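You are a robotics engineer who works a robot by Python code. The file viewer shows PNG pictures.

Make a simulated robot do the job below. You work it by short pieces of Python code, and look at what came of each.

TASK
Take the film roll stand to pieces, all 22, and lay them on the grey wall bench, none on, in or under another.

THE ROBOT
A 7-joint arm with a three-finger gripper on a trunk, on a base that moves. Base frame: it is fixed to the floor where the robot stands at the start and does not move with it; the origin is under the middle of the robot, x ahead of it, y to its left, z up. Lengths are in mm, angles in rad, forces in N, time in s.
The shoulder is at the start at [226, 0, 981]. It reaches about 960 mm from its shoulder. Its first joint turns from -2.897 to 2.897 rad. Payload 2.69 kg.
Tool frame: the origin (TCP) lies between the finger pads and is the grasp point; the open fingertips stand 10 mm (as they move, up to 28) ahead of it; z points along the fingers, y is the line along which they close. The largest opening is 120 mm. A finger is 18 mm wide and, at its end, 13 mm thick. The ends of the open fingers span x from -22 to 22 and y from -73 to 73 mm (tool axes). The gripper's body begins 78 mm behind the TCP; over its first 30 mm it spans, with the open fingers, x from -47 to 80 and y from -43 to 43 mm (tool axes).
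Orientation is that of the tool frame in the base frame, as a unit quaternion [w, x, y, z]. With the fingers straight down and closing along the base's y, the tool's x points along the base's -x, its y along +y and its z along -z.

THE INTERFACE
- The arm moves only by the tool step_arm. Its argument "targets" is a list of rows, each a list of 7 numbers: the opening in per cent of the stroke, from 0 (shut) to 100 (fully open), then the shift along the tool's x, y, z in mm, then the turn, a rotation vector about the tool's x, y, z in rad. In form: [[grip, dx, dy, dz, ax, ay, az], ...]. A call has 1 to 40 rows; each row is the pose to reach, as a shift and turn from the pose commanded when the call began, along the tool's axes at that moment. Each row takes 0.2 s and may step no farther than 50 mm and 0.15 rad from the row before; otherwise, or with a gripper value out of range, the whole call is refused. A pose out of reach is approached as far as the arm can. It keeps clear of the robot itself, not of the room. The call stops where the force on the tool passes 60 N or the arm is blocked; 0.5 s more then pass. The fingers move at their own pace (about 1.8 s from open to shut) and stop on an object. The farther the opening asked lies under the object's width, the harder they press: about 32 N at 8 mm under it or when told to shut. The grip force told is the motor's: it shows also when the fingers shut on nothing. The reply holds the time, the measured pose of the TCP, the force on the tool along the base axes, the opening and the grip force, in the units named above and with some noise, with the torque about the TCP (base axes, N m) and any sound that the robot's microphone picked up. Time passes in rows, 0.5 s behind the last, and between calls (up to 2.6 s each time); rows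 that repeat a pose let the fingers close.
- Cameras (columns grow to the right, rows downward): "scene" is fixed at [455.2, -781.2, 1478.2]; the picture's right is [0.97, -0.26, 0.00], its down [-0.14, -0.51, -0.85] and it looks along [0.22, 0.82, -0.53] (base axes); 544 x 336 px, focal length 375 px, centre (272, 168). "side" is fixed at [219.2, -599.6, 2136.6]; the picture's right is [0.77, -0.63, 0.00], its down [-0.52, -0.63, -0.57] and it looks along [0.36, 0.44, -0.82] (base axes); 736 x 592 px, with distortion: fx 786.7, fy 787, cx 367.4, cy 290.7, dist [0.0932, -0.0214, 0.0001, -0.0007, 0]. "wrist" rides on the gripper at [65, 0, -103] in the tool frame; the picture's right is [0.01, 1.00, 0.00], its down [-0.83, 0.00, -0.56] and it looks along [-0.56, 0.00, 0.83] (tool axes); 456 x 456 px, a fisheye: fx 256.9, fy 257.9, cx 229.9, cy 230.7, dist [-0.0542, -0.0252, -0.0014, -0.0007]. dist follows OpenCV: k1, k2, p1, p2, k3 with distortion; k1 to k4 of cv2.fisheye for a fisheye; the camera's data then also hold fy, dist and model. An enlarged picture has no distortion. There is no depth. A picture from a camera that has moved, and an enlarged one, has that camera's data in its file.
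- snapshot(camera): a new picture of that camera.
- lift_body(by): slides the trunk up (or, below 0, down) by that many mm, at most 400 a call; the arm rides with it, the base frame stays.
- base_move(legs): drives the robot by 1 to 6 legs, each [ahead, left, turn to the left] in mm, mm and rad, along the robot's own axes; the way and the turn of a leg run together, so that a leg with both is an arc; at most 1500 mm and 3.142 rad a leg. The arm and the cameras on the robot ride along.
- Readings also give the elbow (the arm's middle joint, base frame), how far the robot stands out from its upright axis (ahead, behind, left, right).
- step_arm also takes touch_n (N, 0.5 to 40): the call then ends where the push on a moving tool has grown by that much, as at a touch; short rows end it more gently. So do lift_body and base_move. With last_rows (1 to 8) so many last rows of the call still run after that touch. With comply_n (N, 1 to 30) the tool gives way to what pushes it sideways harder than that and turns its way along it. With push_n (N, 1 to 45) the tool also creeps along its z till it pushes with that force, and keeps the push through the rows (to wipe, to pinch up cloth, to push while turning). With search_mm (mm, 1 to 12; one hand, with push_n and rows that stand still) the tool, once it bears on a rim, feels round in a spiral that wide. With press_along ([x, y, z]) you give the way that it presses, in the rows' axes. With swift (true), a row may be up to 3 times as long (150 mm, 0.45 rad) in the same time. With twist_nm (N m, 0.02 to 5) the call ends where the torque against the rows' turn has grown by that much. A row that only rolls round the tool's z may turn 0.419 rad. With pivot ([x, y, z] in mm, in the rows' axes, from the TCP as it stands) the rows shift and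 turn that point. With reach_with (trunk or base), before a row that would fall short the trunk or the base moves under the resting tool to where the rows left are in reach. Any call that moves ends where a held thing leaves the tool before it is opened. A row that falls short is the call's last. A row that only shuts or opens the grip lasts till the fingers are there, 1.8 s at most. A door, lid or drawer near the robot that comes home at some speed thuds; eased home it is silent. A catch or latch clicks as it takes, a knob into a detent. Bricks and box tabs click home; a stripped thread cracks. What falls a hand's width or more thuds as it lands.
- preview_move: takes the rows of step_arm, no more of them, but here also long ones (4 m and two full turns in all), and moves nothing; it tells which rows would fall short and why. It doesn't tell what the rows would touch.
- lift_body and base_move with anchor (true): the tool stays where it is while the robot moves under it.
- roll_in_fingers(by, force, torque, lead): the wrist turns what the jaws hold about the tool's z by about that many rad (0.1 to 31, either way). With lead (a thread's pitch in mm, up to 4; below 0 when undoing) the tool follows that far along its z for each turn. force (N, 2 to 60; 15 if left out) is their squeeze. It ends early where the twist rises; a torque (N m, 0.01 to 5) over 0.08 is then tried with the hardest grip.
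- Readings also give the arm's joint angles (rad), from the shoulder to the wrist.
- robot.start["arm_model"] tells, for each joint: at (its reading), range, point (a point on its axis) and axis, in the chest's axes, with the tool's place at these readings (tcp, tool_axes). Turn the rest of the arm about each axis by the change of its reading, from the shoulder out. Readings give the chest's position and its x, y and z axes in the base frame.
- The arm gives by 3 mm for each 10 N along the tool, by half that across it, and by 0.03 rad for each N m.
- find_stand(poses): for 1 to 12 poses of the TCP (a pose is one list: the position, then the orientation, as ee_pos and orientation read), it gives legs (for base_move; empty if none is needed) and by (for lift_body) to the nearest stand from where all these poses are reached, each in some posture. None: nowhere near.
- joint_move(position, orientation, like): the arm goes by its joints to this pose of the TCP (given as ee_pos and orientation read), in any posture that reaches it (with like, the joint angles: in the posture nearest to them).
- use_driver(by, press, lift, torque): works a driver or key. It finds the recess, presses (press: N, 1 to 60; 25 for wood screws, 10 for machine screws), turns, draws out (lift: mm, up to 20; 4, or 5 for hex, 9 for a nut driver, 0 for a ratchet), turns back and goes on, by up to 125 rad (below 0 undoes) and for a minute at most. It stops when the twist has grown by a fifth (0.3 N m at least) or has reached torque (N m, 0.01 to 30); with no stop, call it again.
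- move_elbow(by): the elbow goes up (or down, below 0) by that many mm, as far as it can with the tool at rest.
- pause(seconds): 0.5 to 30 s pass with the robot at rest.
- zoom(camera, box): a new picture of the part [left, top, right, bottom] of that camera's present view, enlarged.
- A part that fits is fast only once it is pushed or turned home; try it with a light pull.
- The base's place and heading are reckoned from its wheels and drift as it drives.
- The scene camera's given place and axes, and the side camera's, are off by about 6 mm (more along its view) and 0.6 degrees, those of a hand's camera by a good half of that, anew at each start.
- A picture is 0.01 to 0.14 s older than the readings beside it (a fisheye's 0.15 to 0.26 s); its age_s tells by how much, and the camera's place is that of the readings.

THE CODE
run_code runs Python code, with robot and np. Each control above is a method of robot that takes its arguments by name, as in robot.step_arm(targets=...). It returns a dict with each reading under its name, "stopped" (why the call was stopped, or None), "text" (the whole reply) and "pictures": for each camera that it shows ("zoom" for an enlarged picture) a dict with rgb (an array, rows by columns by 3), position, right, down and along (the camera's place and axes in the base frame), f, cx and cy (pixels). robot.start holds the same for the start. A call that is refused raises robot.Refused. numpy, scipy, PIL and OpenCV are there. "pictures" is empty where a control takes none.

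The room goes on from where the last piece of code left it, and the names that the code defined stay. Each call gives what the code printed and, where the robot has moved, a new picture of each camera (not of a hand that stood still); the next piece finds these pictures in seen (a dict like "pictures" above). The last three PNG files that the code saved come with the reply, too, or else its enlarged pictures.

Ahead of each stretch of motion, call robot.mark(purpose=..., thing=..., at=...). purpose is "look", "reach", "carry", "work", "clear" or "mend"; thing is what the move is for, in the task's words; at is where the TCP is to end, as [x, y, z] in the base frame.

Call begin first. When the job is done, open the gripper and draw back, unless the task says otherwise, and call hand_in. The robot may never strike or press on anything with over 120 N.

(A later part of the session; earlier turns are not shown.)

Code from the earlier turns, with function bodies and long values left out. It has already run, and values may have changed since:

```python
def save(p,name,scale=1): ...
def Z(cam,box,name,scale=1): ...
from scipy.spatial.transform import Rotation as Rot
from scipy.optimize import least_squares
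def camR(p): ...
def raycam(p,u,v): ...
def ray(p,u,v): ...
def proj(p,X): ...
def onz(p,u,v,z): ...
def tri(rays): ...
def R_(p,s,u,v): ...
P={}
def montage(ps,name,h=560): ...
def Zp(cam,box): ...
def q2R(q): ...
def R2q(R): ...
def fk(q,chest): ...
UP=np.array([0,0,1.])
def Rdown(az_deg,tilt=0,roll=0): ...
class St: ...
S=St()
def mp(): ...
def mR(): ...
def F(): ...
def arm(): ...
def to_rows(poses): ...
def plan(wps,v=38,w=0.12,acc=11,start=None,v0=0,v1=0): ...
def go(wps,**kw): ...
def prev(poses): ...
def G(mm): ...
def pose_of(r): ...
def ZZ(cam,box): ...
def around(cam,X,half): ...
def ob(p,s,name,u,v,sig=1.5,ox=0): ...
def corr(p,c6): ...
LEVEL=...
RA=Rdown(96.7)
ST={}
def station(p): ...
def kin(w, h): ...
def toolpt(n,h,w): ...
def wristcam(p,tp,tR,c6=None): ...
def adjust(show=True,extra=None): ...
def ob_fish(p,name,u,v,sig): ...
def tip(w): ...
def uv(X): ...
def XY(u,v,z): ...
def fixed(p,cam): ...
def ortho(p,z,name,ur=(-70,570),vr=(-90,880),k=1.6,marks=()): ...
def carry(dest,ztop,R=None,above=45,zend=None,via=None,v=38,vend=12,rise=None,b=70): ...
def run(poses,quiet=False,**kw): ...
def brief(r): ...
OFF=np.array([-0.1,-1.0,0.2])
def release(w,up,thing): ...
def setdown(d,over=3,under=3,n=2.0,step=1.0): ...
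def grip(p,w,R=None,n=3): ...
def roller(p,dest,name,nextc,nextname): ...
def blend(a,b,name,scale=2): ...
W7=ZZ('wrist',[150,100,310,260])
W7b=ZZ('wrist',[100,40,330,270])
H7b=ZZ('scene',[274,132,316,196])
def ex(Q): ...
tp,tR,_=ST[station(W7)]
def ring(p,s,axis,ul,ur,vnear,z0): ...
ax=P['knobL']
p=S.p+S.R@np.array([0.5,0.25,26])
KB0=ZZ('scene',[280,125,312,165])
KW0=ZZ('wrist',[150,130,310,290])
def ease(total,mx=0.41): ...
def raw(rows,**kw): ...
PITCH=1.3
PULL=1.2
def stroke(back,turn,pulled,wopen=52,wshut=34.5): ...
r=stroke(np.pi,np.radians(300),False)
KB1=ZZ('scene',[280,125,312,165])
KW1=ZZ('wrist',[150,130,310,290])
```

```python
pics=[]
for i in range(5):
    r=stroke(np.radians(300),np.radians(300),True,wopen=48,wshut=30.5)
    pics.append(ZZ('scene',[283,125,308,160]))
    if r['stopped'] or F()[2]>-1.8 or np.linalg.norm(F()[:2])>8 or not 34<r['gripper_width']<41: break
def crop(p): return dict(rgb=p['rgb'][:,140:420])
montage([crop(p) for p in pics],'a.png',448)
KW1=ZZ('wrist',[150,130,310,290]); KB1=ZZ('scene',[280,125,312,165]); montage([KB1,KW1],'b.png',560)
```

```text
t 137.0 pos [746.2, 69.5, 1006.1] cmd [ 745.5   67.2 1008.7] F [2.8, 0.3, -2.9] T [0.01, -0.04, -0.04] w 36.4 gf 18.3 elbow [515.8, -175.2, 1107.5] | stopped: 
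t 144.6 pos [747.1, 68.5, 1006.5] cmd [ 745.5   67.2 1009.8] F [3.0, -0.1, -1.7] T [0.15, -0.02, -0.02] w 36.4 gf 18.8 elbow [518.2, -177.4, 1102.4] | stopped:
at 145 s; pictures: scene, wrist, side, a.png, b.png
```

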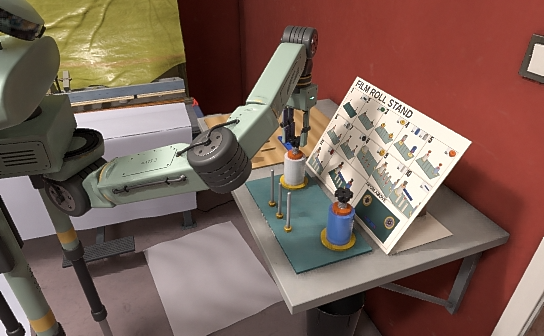

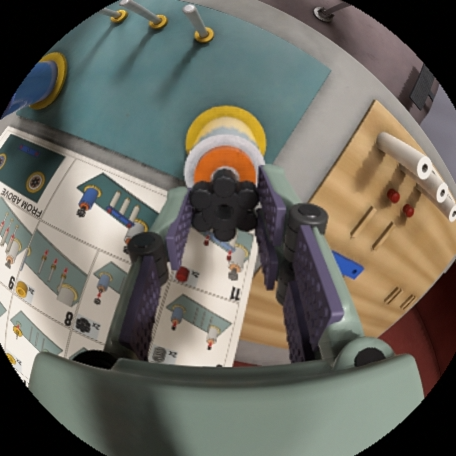

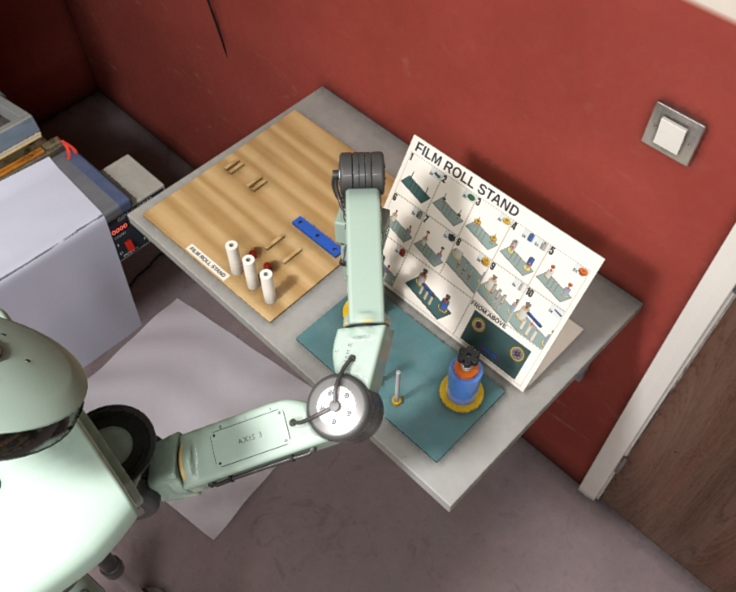

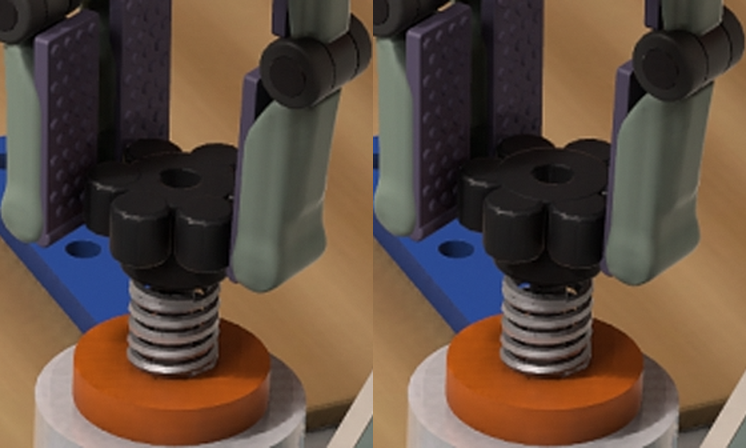

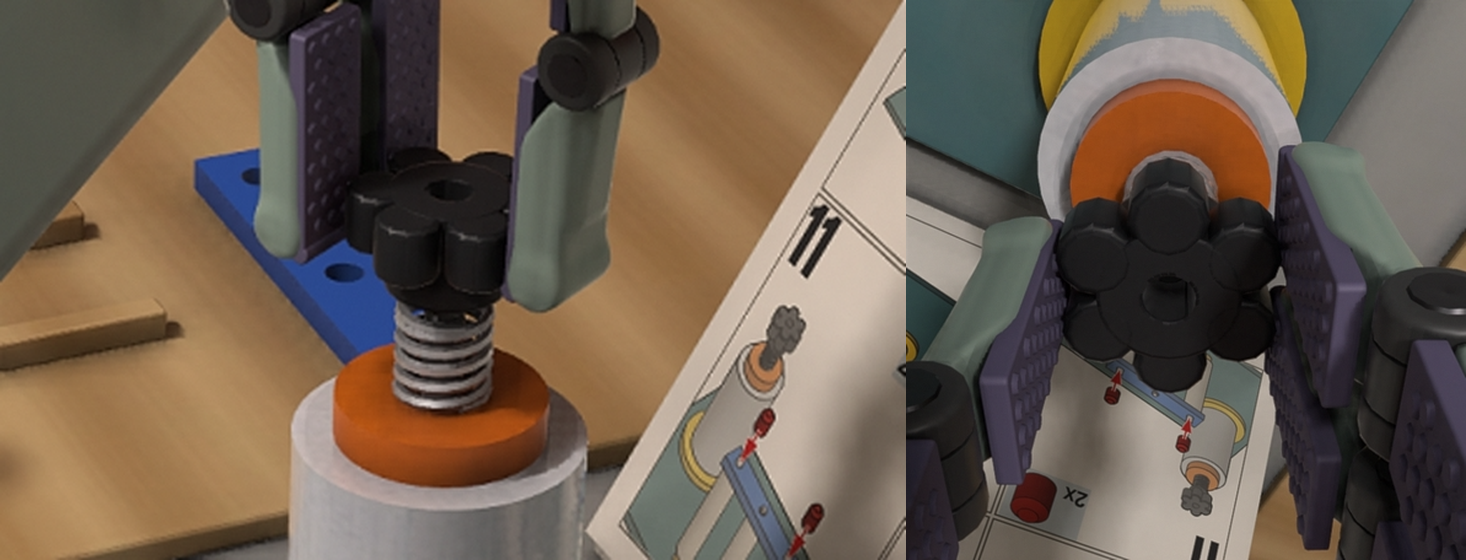

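```python
print(onz(fixed(KB0,'scene'),450*336/560,211*336/560,988.4))
def zof(p,s,u,v,ax):
    o,d=ray(fixed(p,p['cam']),u/s,v/s); t=((ax[:2]-o[:2])@d[:2])/(d[:2]@d[:2]); return (o+t*d)[2]
print(zof(KB0,560/336,450,211,P['knobL']),zof(KB1,560/336,451,190,P['knobL']))
z_before=S.p[2]
r=run([(S.p+UP*z,S.R,S.g) for z in (0.8,1.6)])
KW1=ZZ('wrist',[150,130,310,290]); KB2=ZZ('scene',[280,125,312,165]); montage([KB2,KW1],'b.png',560)
```

```text
[745.51  68.31 988.4 ]
988.4447855727574 992.9358788314491
t 145.1 pos [747.1, 68.5, 1006.5] cmd [ 745.5   67.2 1011.4] F [2.2, -0.6, -4.9] T [0.14, -0.04, 0.08] w 36.4 gf 18.1 elbow [518.2, -177.4, 1102.4] | stopped:
at 145 s; pictures: scene, wrist, side, b.png
```

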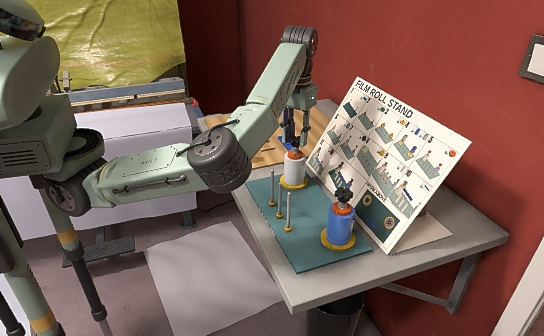

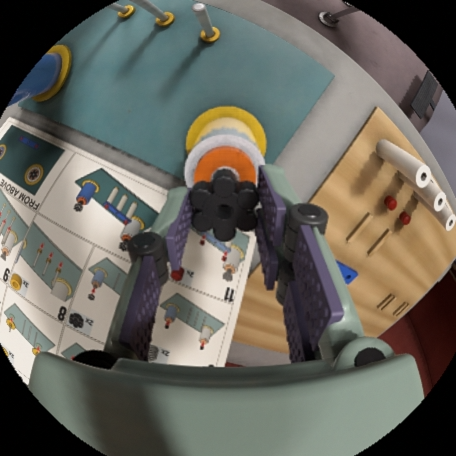

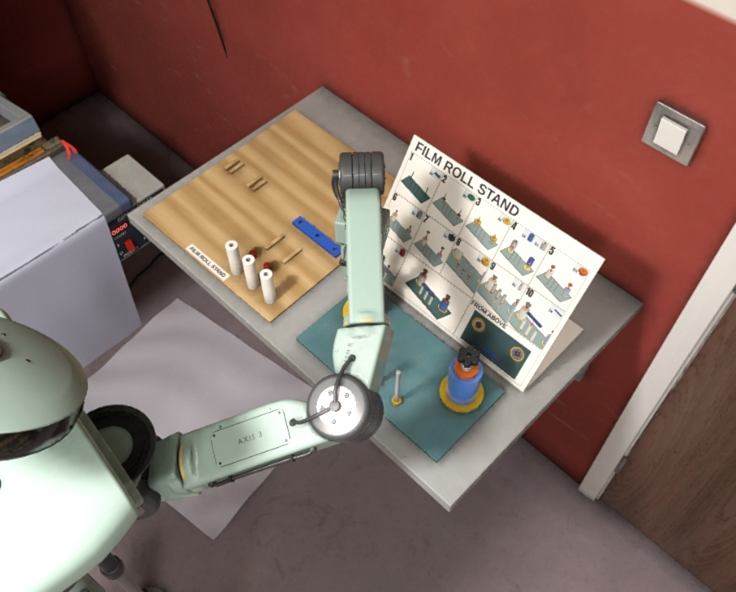

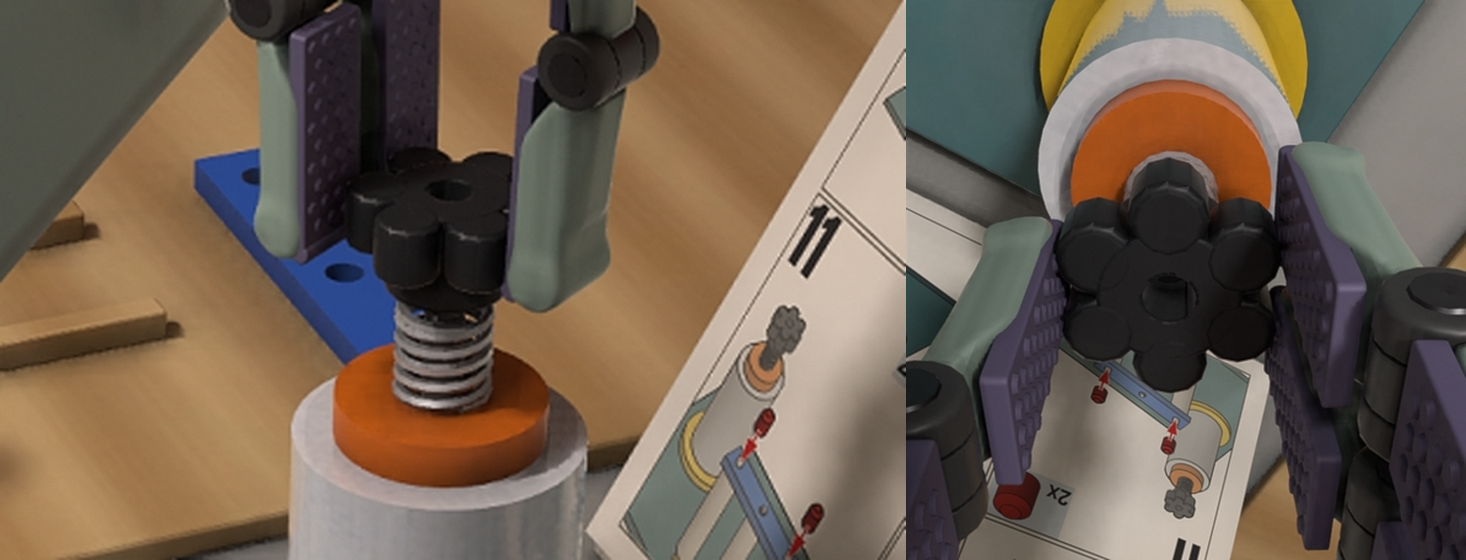

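```python
PITCH=1.25; PULL=2.0
def stroke(back,turn,z0,wopen=48,wshut=30.5):
    rows=[]
    if back:
        if z0: rows+=[[G(wopen),0,0,z0,0,0,0]]*2
        rows+=[[G(wopen),0,0,z0,0,0,back*c] for c in ease(back)]
    rows+=[[G(wshut),0,0,z0,0,0,back]]*2
    rise=PITCH*turn/(2*np.pi)+PULL
    rows+=[[G(wshut),0,0,z0-rise*c,0,0,back-turn*c] for c in ease(turn)]
    return raw(rows)
pics=[]; z0=2.8
for i in range(6):
    r=stroke(np.radians(300),np.radians(300),z0); z0=PULL
    pics.append(ZZ('scene',[283,122,308,157]))
    if r['stopped'] or F()[2]>-2.0 or np.linalg.norm(F()[:2])>8 or not 34<r['gripper_width']<41: break
montage([crop(p) for p in pics],'a.png',380)
KW1=ZZ('wrist',[150,130,310,290]); KB1=ZZ('scene',[280,125,312,165]); montage([KB1,KW1],'b.png',560)
```

```text
t 152.7 pos [745.9, 69.1, 1010.2] cmd [ 745.5   67.2 1011.6] F [0.3, 0.0, 0.0] T [-0.03, 0.01, 0.01] w 36.4 gf 18.9 elbow [518.8, -175.3, 1107.0] | stopped:
at 153 s; pictures: scene, wrist, side, a.png, b.png
```

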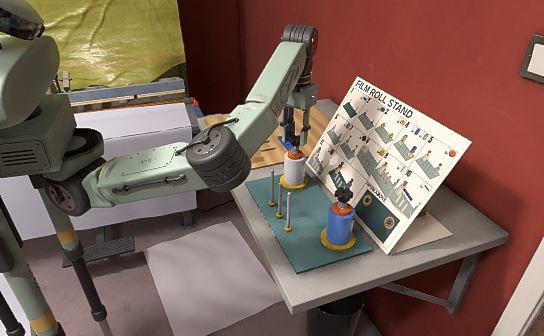

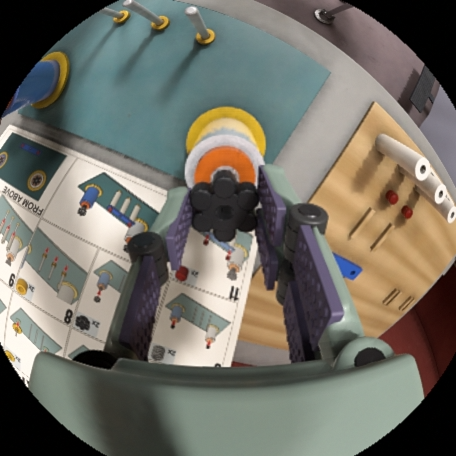

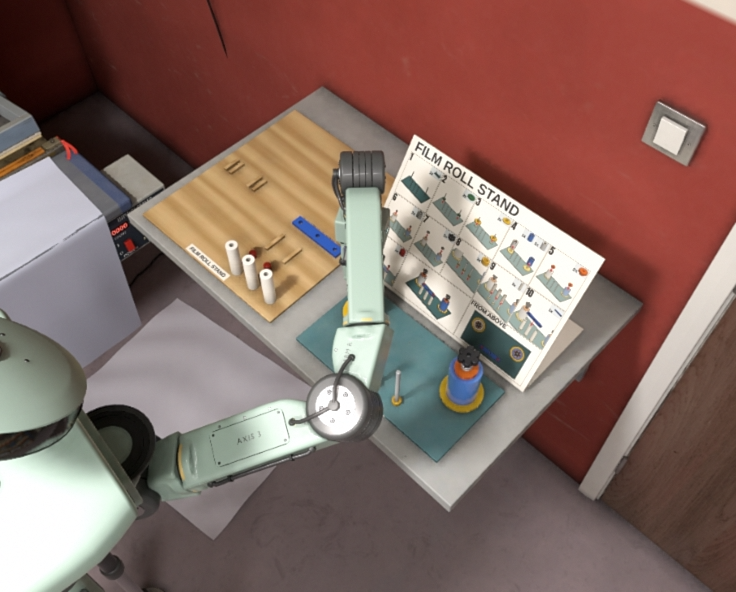

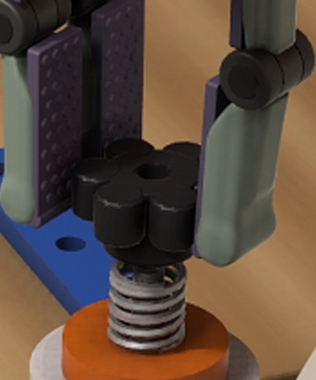

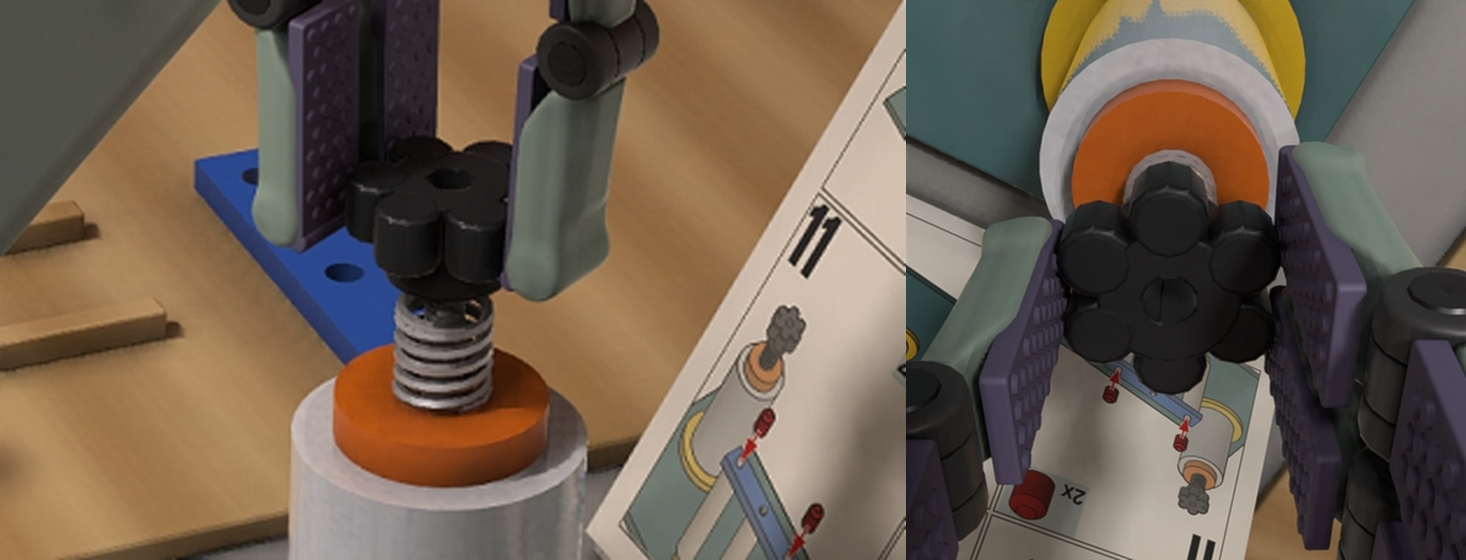

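```python
robot.mark(purpose='carry',thing='left star knob, to the bench',at=XY(130,460,883).tolist())
r=run([(S.p+UP*z,S.R,S.g) for z in (2,5,9,14,19)],touch_n=5)
KW1=ZZ('wrist',[150,130,310,290]); KB1=ZZ('scene',[280,120,312,165]); montage([KB1,KW1],'b.png',560)
```

```text
t 154.1 pos [746.4, 69.8, 1030.3] cmd [ 745.5   67.2 1030.6] F [0.8, 0.4, -0.4] T [-0.01, 0.02, 0.0] w 36.4 gf 18.7 elbow [515.8, -168.6, 1116.0] | stopped:
at 154 s; pictures: scene, wrist, side, b.png
```

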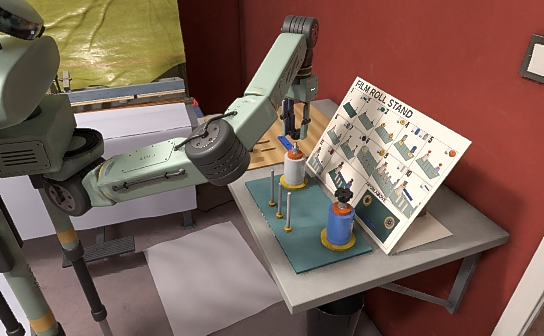

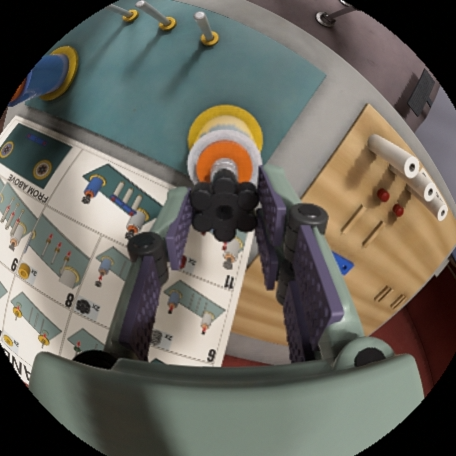

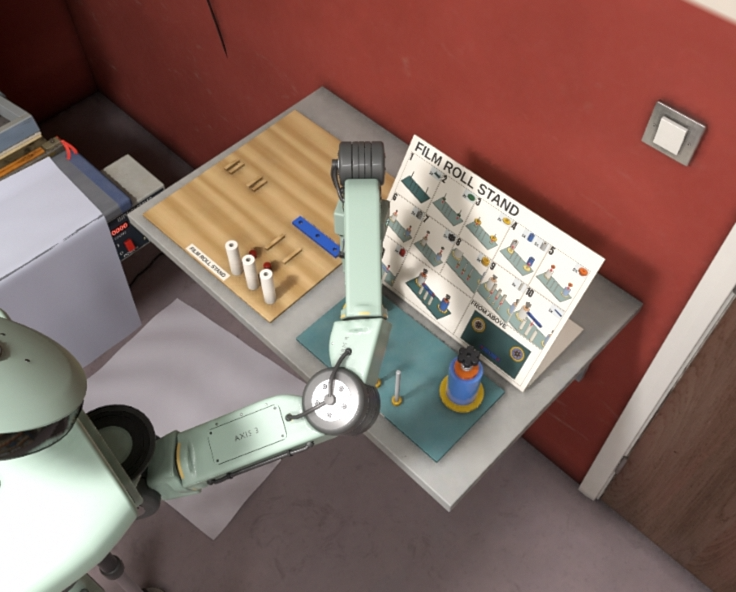

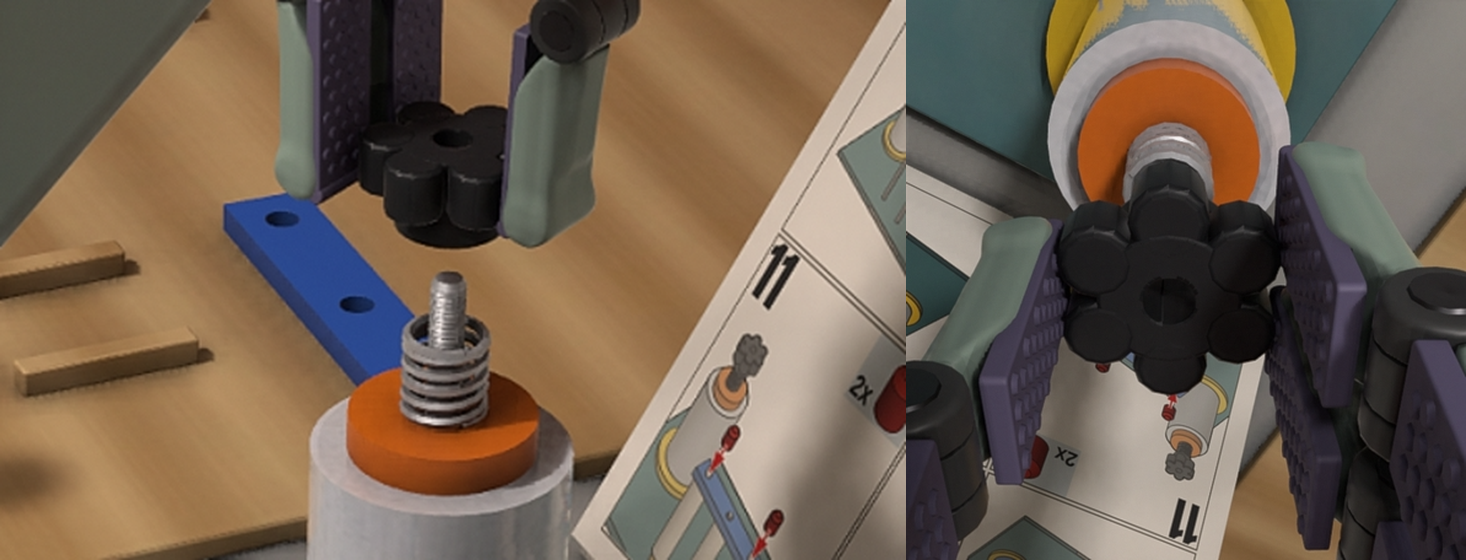

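```python
print('spindle top',zof(KB1,560/336,448,277,P['knobL']),'spring top',zof(KB1,560/336,446,337,P['knobL']), 'hub bottom',ring(KB1,560/336,P['knobL'],395,500,248,990))
RB=Rdown(186.7)
d=XY(130,460,882.6)
r=go([dict(p=XY(128,345,1034),b=40),dict(p=XY(130,460,1000),R=RB,b=60),dict(p=d+UP*4,v=26)],acc=9)
r=setdown(d,under=4)
if r['stopped']:
    ZKN=S.p[2]
    robot.mark(purpose='clear',thing='left star knob',at=S.p.tolist())
    run([(S.p+UP*.3,S.R,G(48))])
    c=np.array([745.4,67.2,981])
    robot.mark(purpose='reach',thing='left spring',at=c.tolist())
    r=go([dict(p=S.p+UP*150,b=75,v=30),dict(p=c+UP*58,b=35,g=G(34)),dict(p=c,v=15)],acc=9)
W8=ZZ('wrist',[150,130,310,290]); H8=ZZ('scene',[275,120,315,170]); montage([H8,W8],'a.png',672)
```

```text
spindle top 981.8464457577154 spring top 967.1642315657441 hub bottom [ 11.12 994.88]
t 157.3 pos [727.9, 225.8, 884.8] cmd [728.8 224.3 886.6] F [-0.5, 0.2, -0.1] T [-0.02, 0.01, 0.0] w 36.4 gf 19.1 elbow [567.3, -91.4, 1070.2] | stopped: 
t 158.6 pos [727.4, 225.3, 882.9] cmd [728.8 224.3 882.9] F [0.0, 0.2, 0.2] T [0.0, 0.03, 0.0] w 36.4 gf 18.9 elbow [567.0, -89.8, 1067.8] | stopped: stopped in row 4: the force on the tool changed by as much as was asked; the commanded pos
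t 159.4 pos [727.4, 225.4, 882.9] cmd [728.8 224.3 883.2] F [-0.2, 0.0, 0.2] T [0.0, -0.01, 0.0] w 47.4 gf 0.0 elbow [567.0, -89.8, 1067.8] | stopped: 
t 163.0 pos [745.7, 69.1, 980.1] cmd [745.4  67.2 981. ] F [-0.3, -0.3, 0.5] T [-0.01, 0.01, -0.02] w 33.5 gf 0.0 elbow [516.7, -185.7, 1101.5] | stopped:
at 163 s; pictures: scene, wrist, side, a.png
```

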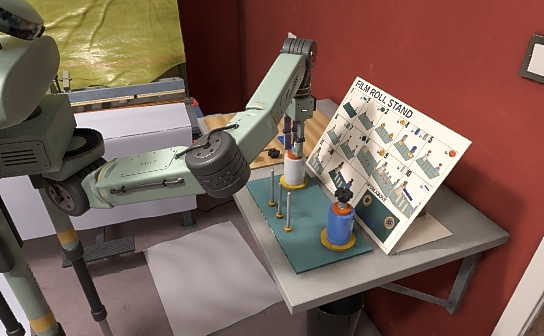

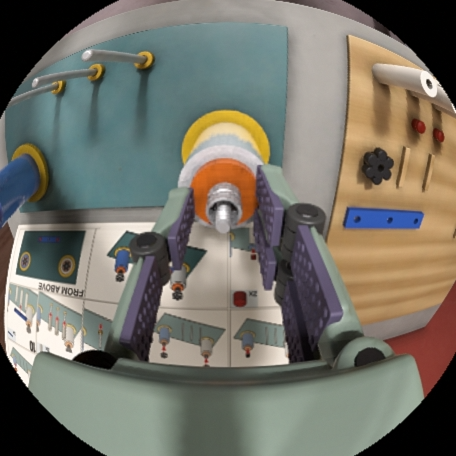

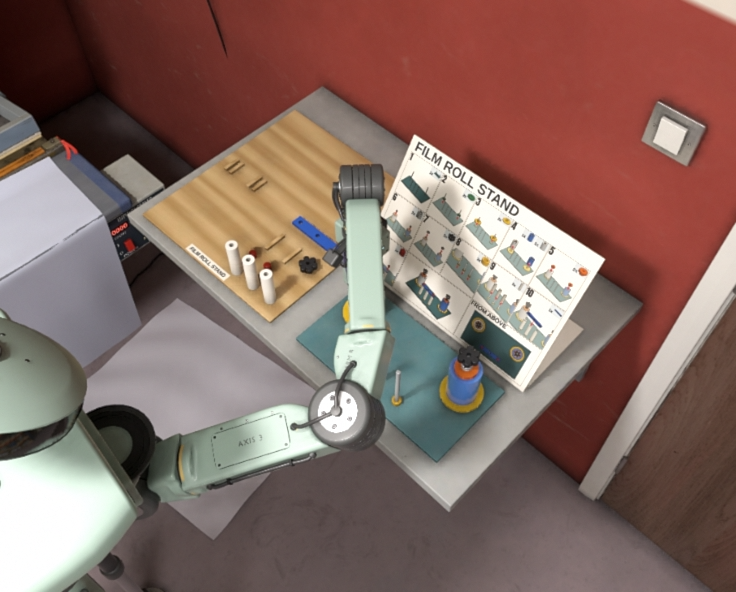

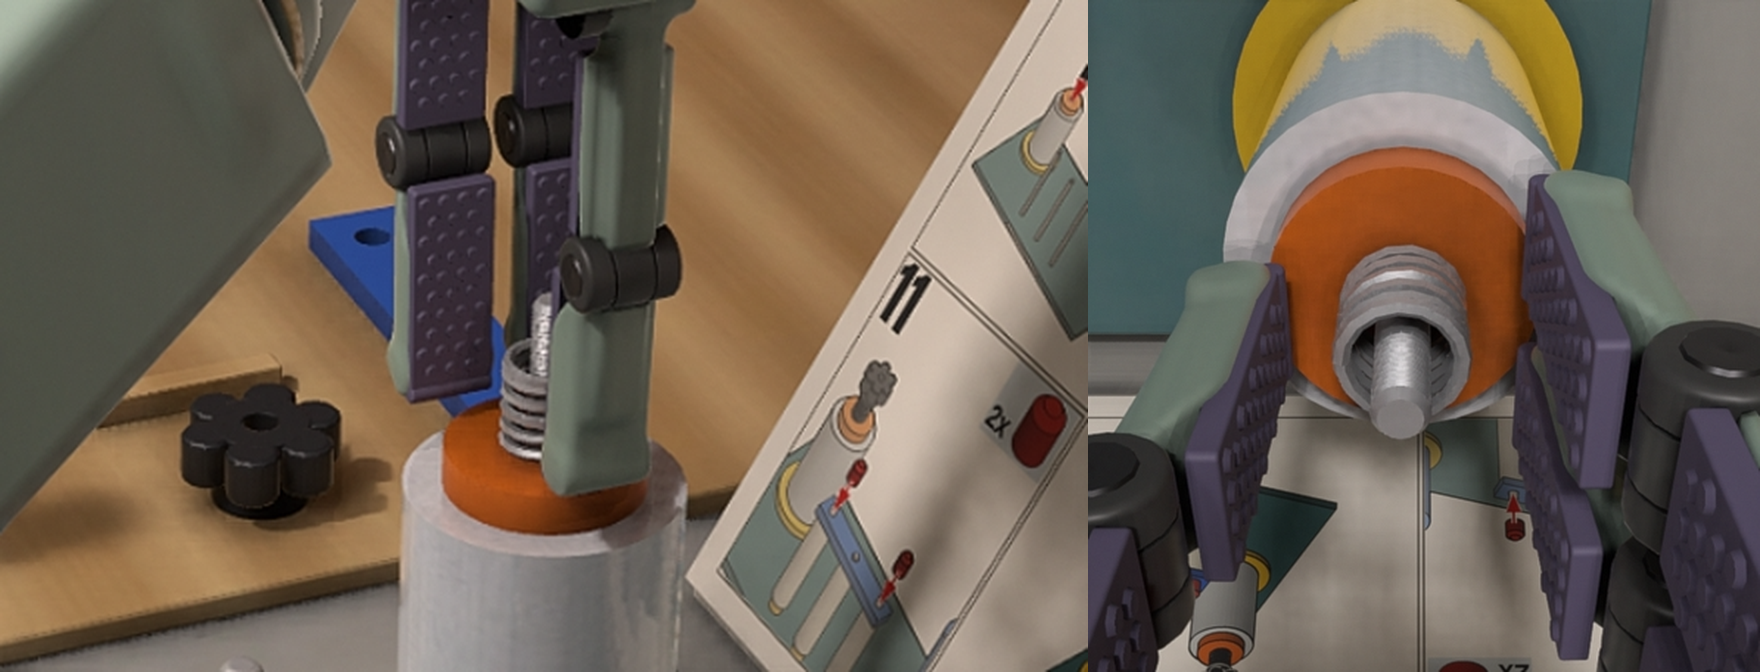

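```python
def intool(p,s,u,v,zworld,ox=0,tpz=None):
    """tool-frame place of a point of known height seen in a wrist picture"""
    tp=S.p-OFF; tp=np.array([tp[0],tp[1],tpz if tpz is not None else (tp[2]+mp()[2])/2]); tR=S.R
    q=wristcam(p,tp,tR); X=onz(q,(u-ox+.5)/s,(v+.5)/s,zworld); return tR.T@(X-tp)
OFF=np.array([-0.1,-1.2,0.7]); s=672/456
print(intool(W8,s,1398,413,982,ox=1088), intool(W8,s,1402,360,968,ox=1088))
p=S.p+S.R@np.array([0,-0.4,0.5])
r=grip(p,14.5)
if 16<r['gripper_width']<21:
    d=XY(190,610,878.5)
    robot.mark(purpose='carry',thing='left spring, to the bench',at=d.tolist())
    r=go([dict(p=p+UP*50,v=16,b=10)],acc=8)
W=ZZ('wrist',[150,130,310,290]); H=ZZ('scene',[275,110,315,170]); montage([H,W],'a.png',672)
```

```text
[ 2.54 -0.56 -1.8 ] [ 1.88 -0.23 12.2 ]
t 164.2 pos [745.9, 69.5, 980.2] cmd [745.4  66.8 980.5] F [0.2, 0.3, 0.8] T [0.04, -0.01, 0.03] w 18.2 gf 12.6 elbow [516.7, -185.7, 1101.5] | stopped: 
    ['mean force: [-0.14, 0.2, -0.24]']
t 165.6 pos [745.6, 68.4, 1030.7] cmd [ 745.4   66.8 1030.5] F [0.5, 0.4, -0.2] T [0.0, 0.01, 0.01] w 18.2 gf 12.7 elbow [511.6, -167.3, 1124.9] | stopped:
at 166 s; pictures: scene, wrist, side, a.png
```

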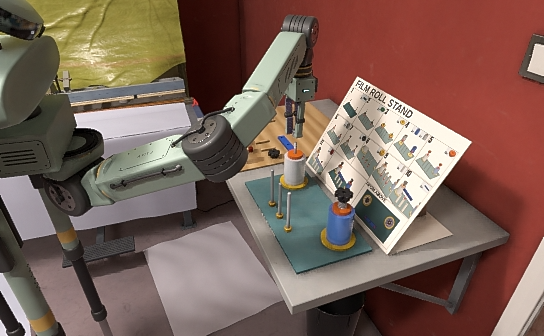

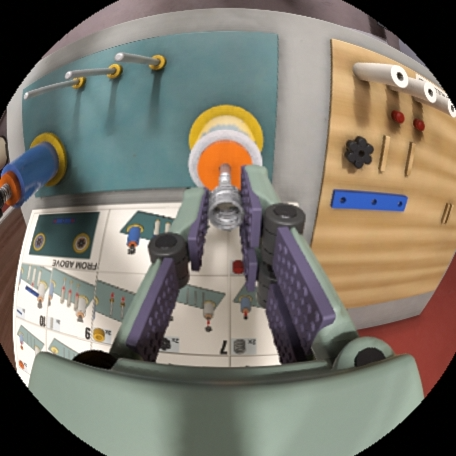

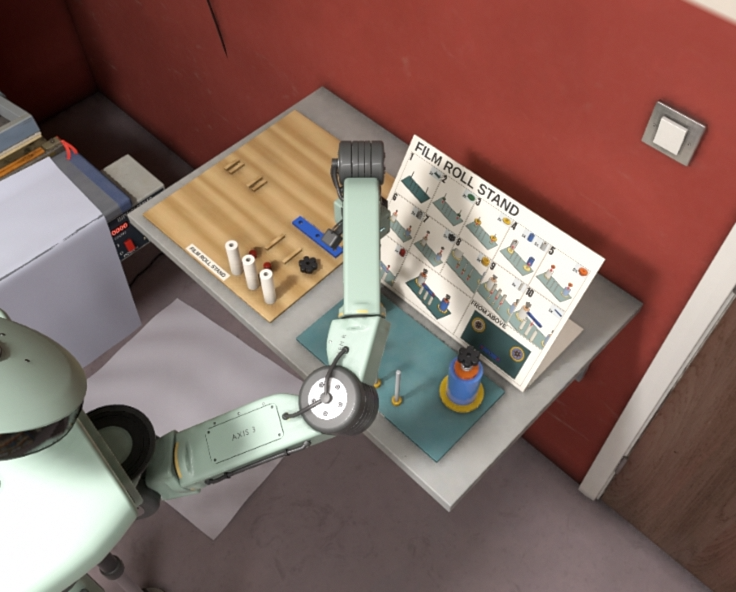

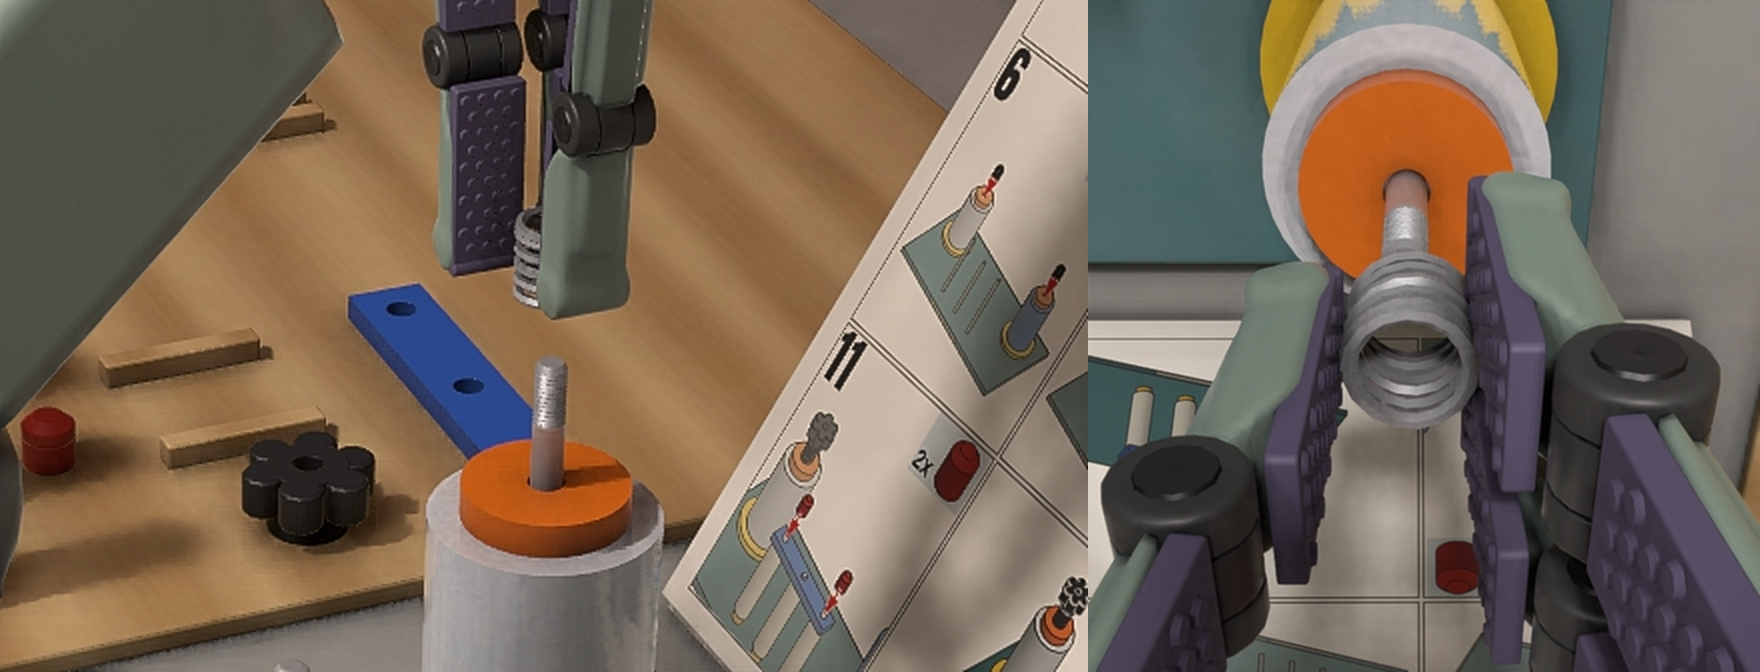

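```python
d=XY(190,610,879.2)
r=go([dict(p=XY(135,380,1030),b=60),dict(p=XY(190,610,975),b=70),dict(p=d+UP*3.5,v=26)],acc=9)
r=setdown(d,under=3.5,n=1.5)
if r['stopped']:
    ZSP=S.p[2]
    robot.mark(purpose='clear',thing='left spring',at=S.p.tolist())
    run([(S.p+UP*.3,S.R,G(31))])
    c=np.array([744.2,66.7,969.4])
    robot.mark(purpose='reach',thing='left orange cone',at=c.tolist())
    r=go([dict(p=S.p+UP*100,b=70,v=30),dict(p=XY(135,410,1035),b=50,g=G(54)),dict(p=c+UP*66,b=36),dict(p=c,v=15)],acc=9)
W8=ZZ('wrist',[150,130,310,290]); H8=ZZ('scene',[255,120,315,175]); montage([H8,W8],'a.png',672)
```

```text
t 169.1 pos [772.5, 383.0, 881.6] cmd [770.9 380.3 882.7] F [-0.3, -0.3, 0.2] T [0.01, 0.0, -0.01] w 18.2 gf 11.8 elbow [568.6, 86.5, 1058.3] | stopped: 
t 170.6 pos [770.9, 381.5, 879.5] cmd [770.9 380.3 879.5] F [0.6, 0.6, 1.1] T [0.01, -0.02, -0.02] w 18.2 gf 11.7 elbow [573.4, 86.0, 1059.5] | stopped: stopped in row 5: the force on the tool changed by as much as was asked; the commanded pos
t 171.2 pos [771.0, 381.5, 879.5] cmd [770.9 380.3 879.8] F [-0.1, -0.1, 0.3] T [0.01, 0.01, 0.02] w 31.1 gf 0.0 elbow [573.4, 86.0, 1059.5] | stopped: 
t 175.5 pos [744.0, 67.5, 971.5] cmd [744.2  66.7 969.4] F [-0.5, 0.9, -1.0] T [-0.01, 0.0, 0.01] w 54.0 gf 0.0 elbow [515.1, -185.0, 1094.0] | stopped:
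at 176 s; pictures: scene, wrist, side, a.png
```

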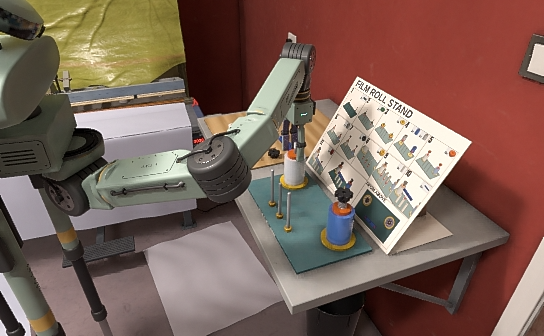

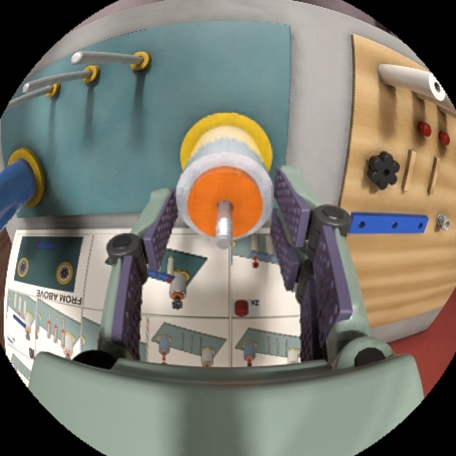

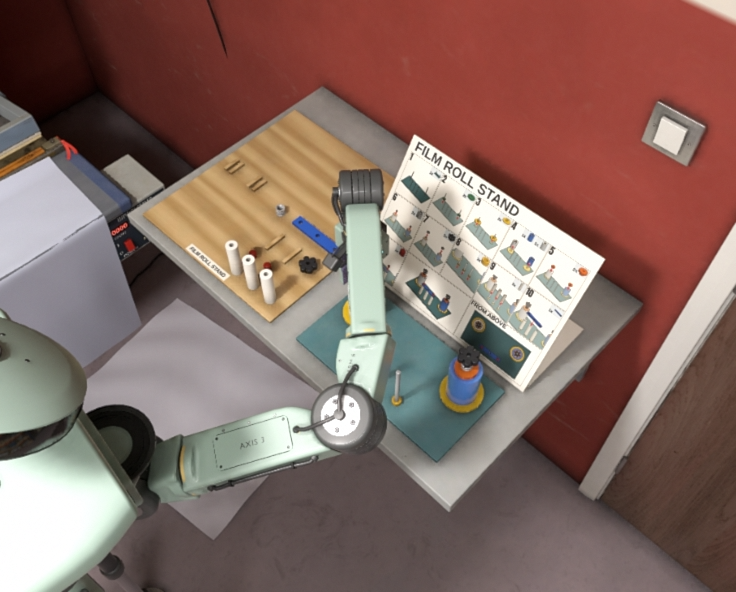

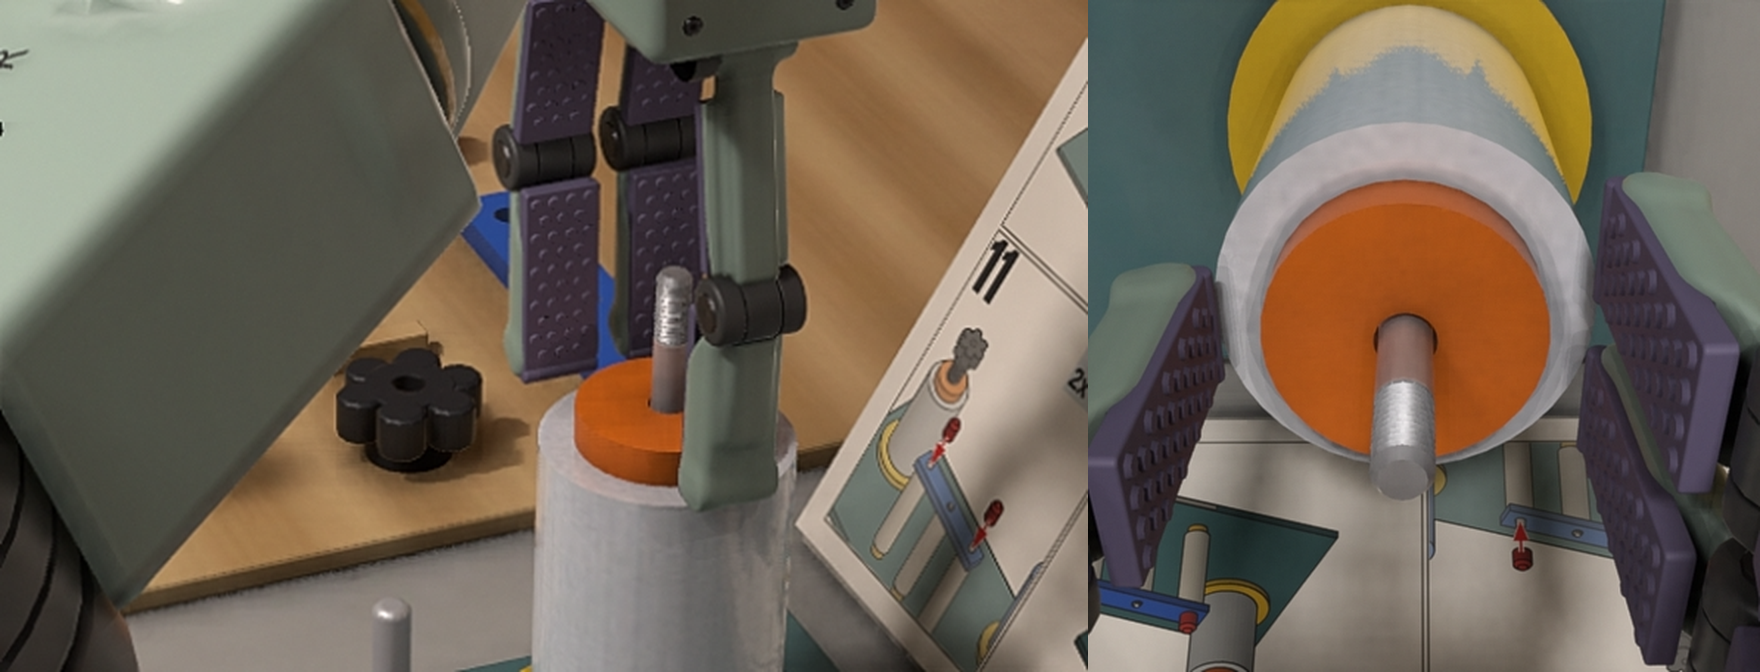

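```python
AXL=P['knobL'][:2].copy(); AXR=P['knobR'][:2].copy()
ANG=np.linspace(0,2*np.pi,361)
def circ(ax,r,z): return np.c_[ax[0]+r*np.cos(ANG),ax[1]+r*np.sin(ANG),np.full(len(ANG),z)]
def locate(p,s,pts=(),circles=(),ox=0,R=None):
    """true TCP from a wrist picture: pts (X,u,v); circles (axis,r,z,dict of l,r,t,b extremes)"""
    tR=mR() if R is None else R
    def f(x):
        q=wristcam(p,x,tR); out=[]
        for X,u,v in pts: out+=list(proj(q,X)*s-[u-ox+.5,v+.5])
        for ax,r,z,e in circles:
            px=proj(q,circ(ax,r,z))*s
            for k,val in e.items(): out.append({'l':px[:,0].min()+ox,'r':px[:,0].max()+ox,'t':px[:,1].min(),'b':px[:,1].max()}[k]-val-.5)
        return out
    sol=least_squares(f,mp()); print('true TCP',sol.x,'cmd-true',S.p-sol.x,'res',np.round(sol.fun,1)); return sol.x
t=locate(W8,s,pts=[(np.r_[AXL,982],1402,480)],circles=[(AXL,20.8,948.6,dict(l=1261,r=1551,t=202)),(AXL,28.8,940,dict(l=1217,r=1594,t=121)),(AXL,39.8,860,dict(l=1228,r=1592))],ox=1088)
print(S.R.T@(np.r_[AXL,944]-t))
```

```text
true TCP [744.27  68.03 972.3 ] cmd-true [-0.07 -1.33 -2.9 ] res [-0.7 -0.9  0.1 -1.5 -0.  -1.5  2.5  1.1  1.5  0.5]
[-1.46 -0.05 28.3 ]
at 176 s; pictures: none, as the robot has not moved
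```

```python
OFF=np.zeros(3); ZB=847.3
S.p=t.copy()
p=np.r_[AXL,968.6]
r=run([((S.p+p)/2,S.R,G(51)),(p,S.R,G(48))]+[(p,S.R,G(35.5))]*3)
if 39<r['gripper_width']<44 and np.linalg.norm(F())<4:
    d=XY(115,670,885)
    robot.mark(purpose='carry',thing='left orange cone, to the bench',at=d.tolist())
    r=run([(p+UP*z,S.R,S.g) for z in (3,8)])
    if np.linalg.norm(F())<3: r=go([dict(p=p+UP*66,v=16)],acc=8)
W=ZZ('wrist',[150,130,310,290]); H=ZZ('scene',[275,110,315,170]); montage([H,W],'a.png',672)
```

```text
t 177.1 pos [745.3, 69.9, 968.3] cmd [745.7  68.2 968.6] F [0.4, -0.8, 3.5] T [-0.02, -0.01, 0.0] w 40.3 gf 14.7 elbow [517.2, -186.6, 1093.6] | stopped: 
    ['mean force: [0.38, -0.71, 3.75]']
t 178.0 pos [746.5, 68.3, 975.9] cmd [745.7  68.2 976.6] F [0.3, 0.3, 0.0] T [0.0, 0.02, 0.04] w 40.3 gf 15.3 elbow [516.5, -184.6, 1094.8] | stopped: 
t 179.5 pos [745.8, 68.3, 1033.8] cmd [ 745.7   68.2 1034.6] F [-0.2, -0.7, -0.1] T [-0.01, 0.01, 0.0] w 40.3 gf 14.7 elbow [513.6, -167.4, 1124.6] | stopped:
at 179 s; pictures: scene, wrist, side, a.png
```

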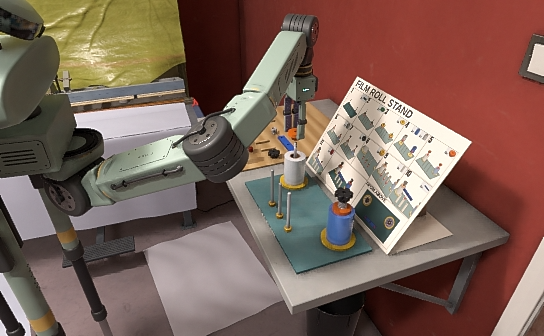

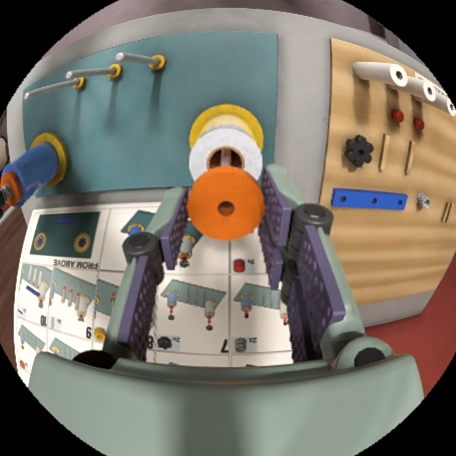

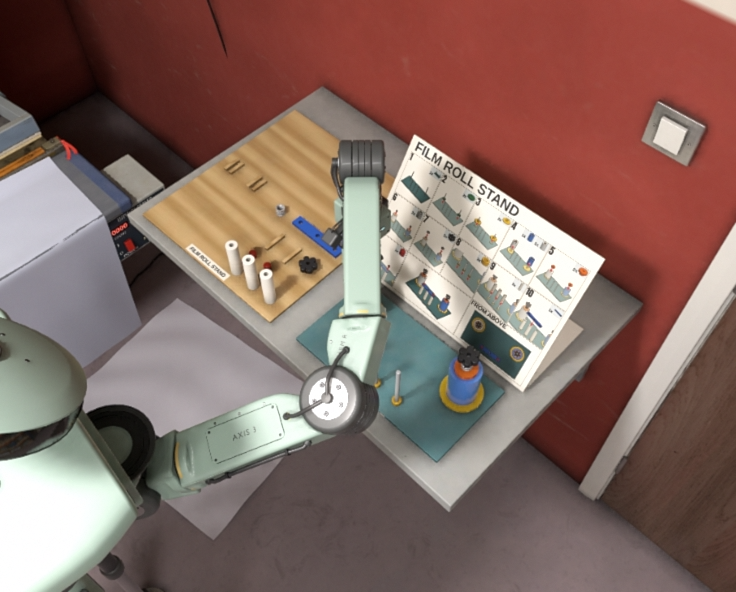

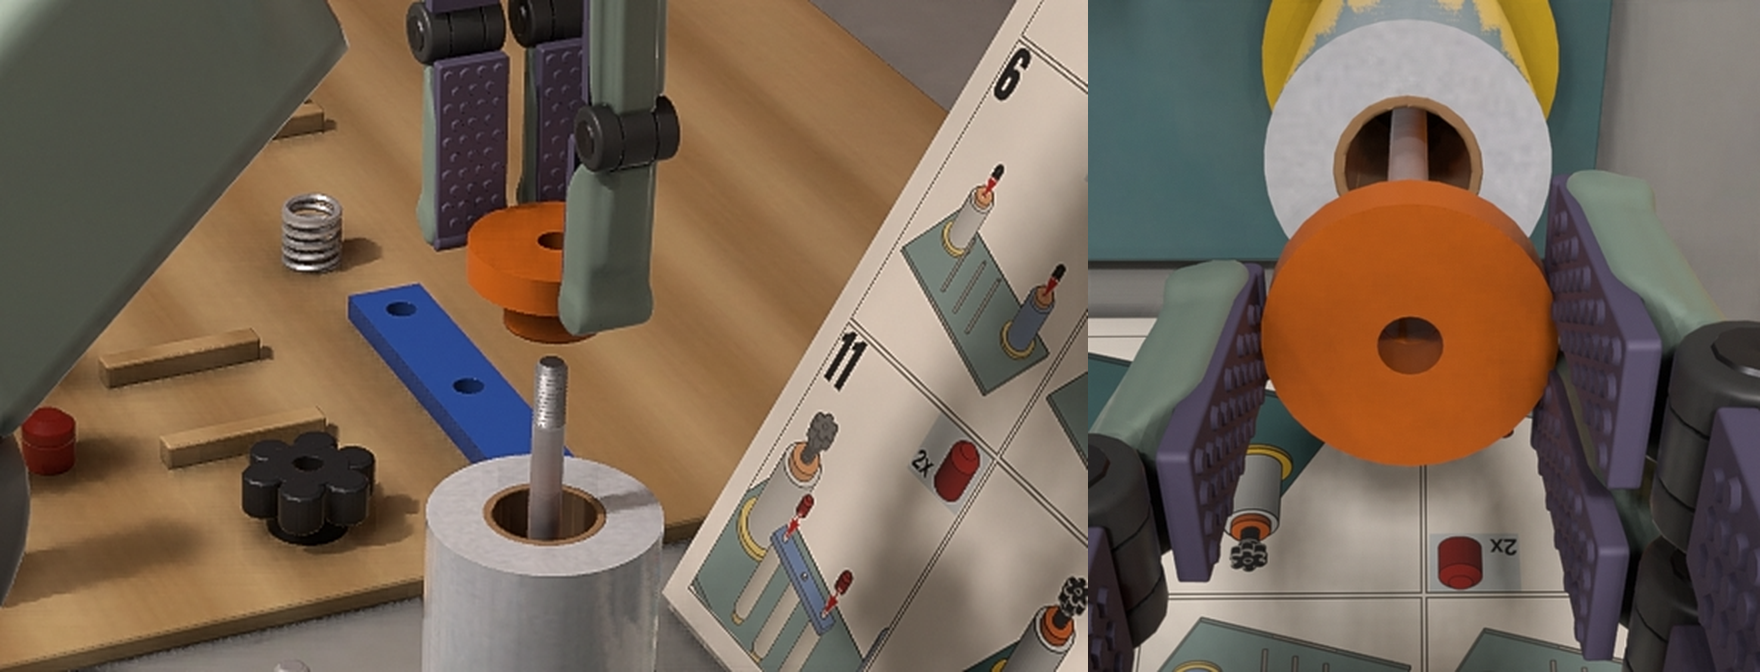

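```python
zb=ring(H,2,AXL,503,603,343,995); print(zb)
d=XY(115,670,ZB+(1034.2-zb[1]))
r=go([dict(p=XY(128,380,1036),b=60),dict(p=XY(115,670,990),b=75),dict(p=d+UP*4,v=26)],acc=9)
r=setdown(d,under=4)
def resync(k=0.5):
    S.p=S.p+k*(mp()-S.p)
if r['stopped']:
    ZCO=S.p[2]; print(ZCO)
    robot.mark(purpose='clear',thing='left orange cone',at=S.p.tolist())
    run([(S.p+UP*.3,S.R,G(54))])
    c=np.r_[AXL,938]
    robot.mark(purpose='reach',thing='white film roll',at=c.tolist())
    r=go([dict(p=S.p+UP*110,b=70,v=30),dict(p=XY(128,420,1035),b=50,g=G(74)),dict(p=c+UP*97,b=36),dict(p=c,v=18)],acc=9)
W8=ZZ('wrist',[130,110,330,310]); H8=ZZ('scene',[255,120,325,195]); montage([H8,W8],'a.png',672)
```

```text
[ 11.78 993.17]
t 183.2 pos [689.5, 431.2, 889.4] cmd [689.4 431.1 892.3] F [0.1, 0.1, -0.3] T [-0.02, 0.01, -0.02] w 40.3 gf 14.6 elbow [565.0, 96.3, 1066.5] | stopped: 
t 184.3 pos [690.1, 430.7, 889.0] cmd [689.4 431.1 889.3] F [-0.4, 0.0, 0.0] T [0.03, -0.01, 0.01] w 40.3 gf 14.6 elbow [565.0, 96.3, 1066.5] | stopped: stopped in row 3: the force on the tool changed by as much as was asked; the commanded pos
889.3334013300995
t 185.1 pos [690.1, 430.7, 889.0] cmd [689.4 431.1 889.6] F [0.1, 0.6, 0.0] T [0.03, 0.01, 0.01] w 54.4 gf 0.0 elbow [565.0, 96.3, 1066.5] | stopped: 
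t 190.0 pos [745.8, 68.0, 939.0] cmd [745.7  68.2 938. ] F [0.6, -0.4, -0.3] T [0.04, -0.03, -0.01] w 73.7 gf 0.0 elbow [514.3, -193.6, 1088.9] | stopped:
at 190 s; pictures: scene, wrist, side, a.png
```

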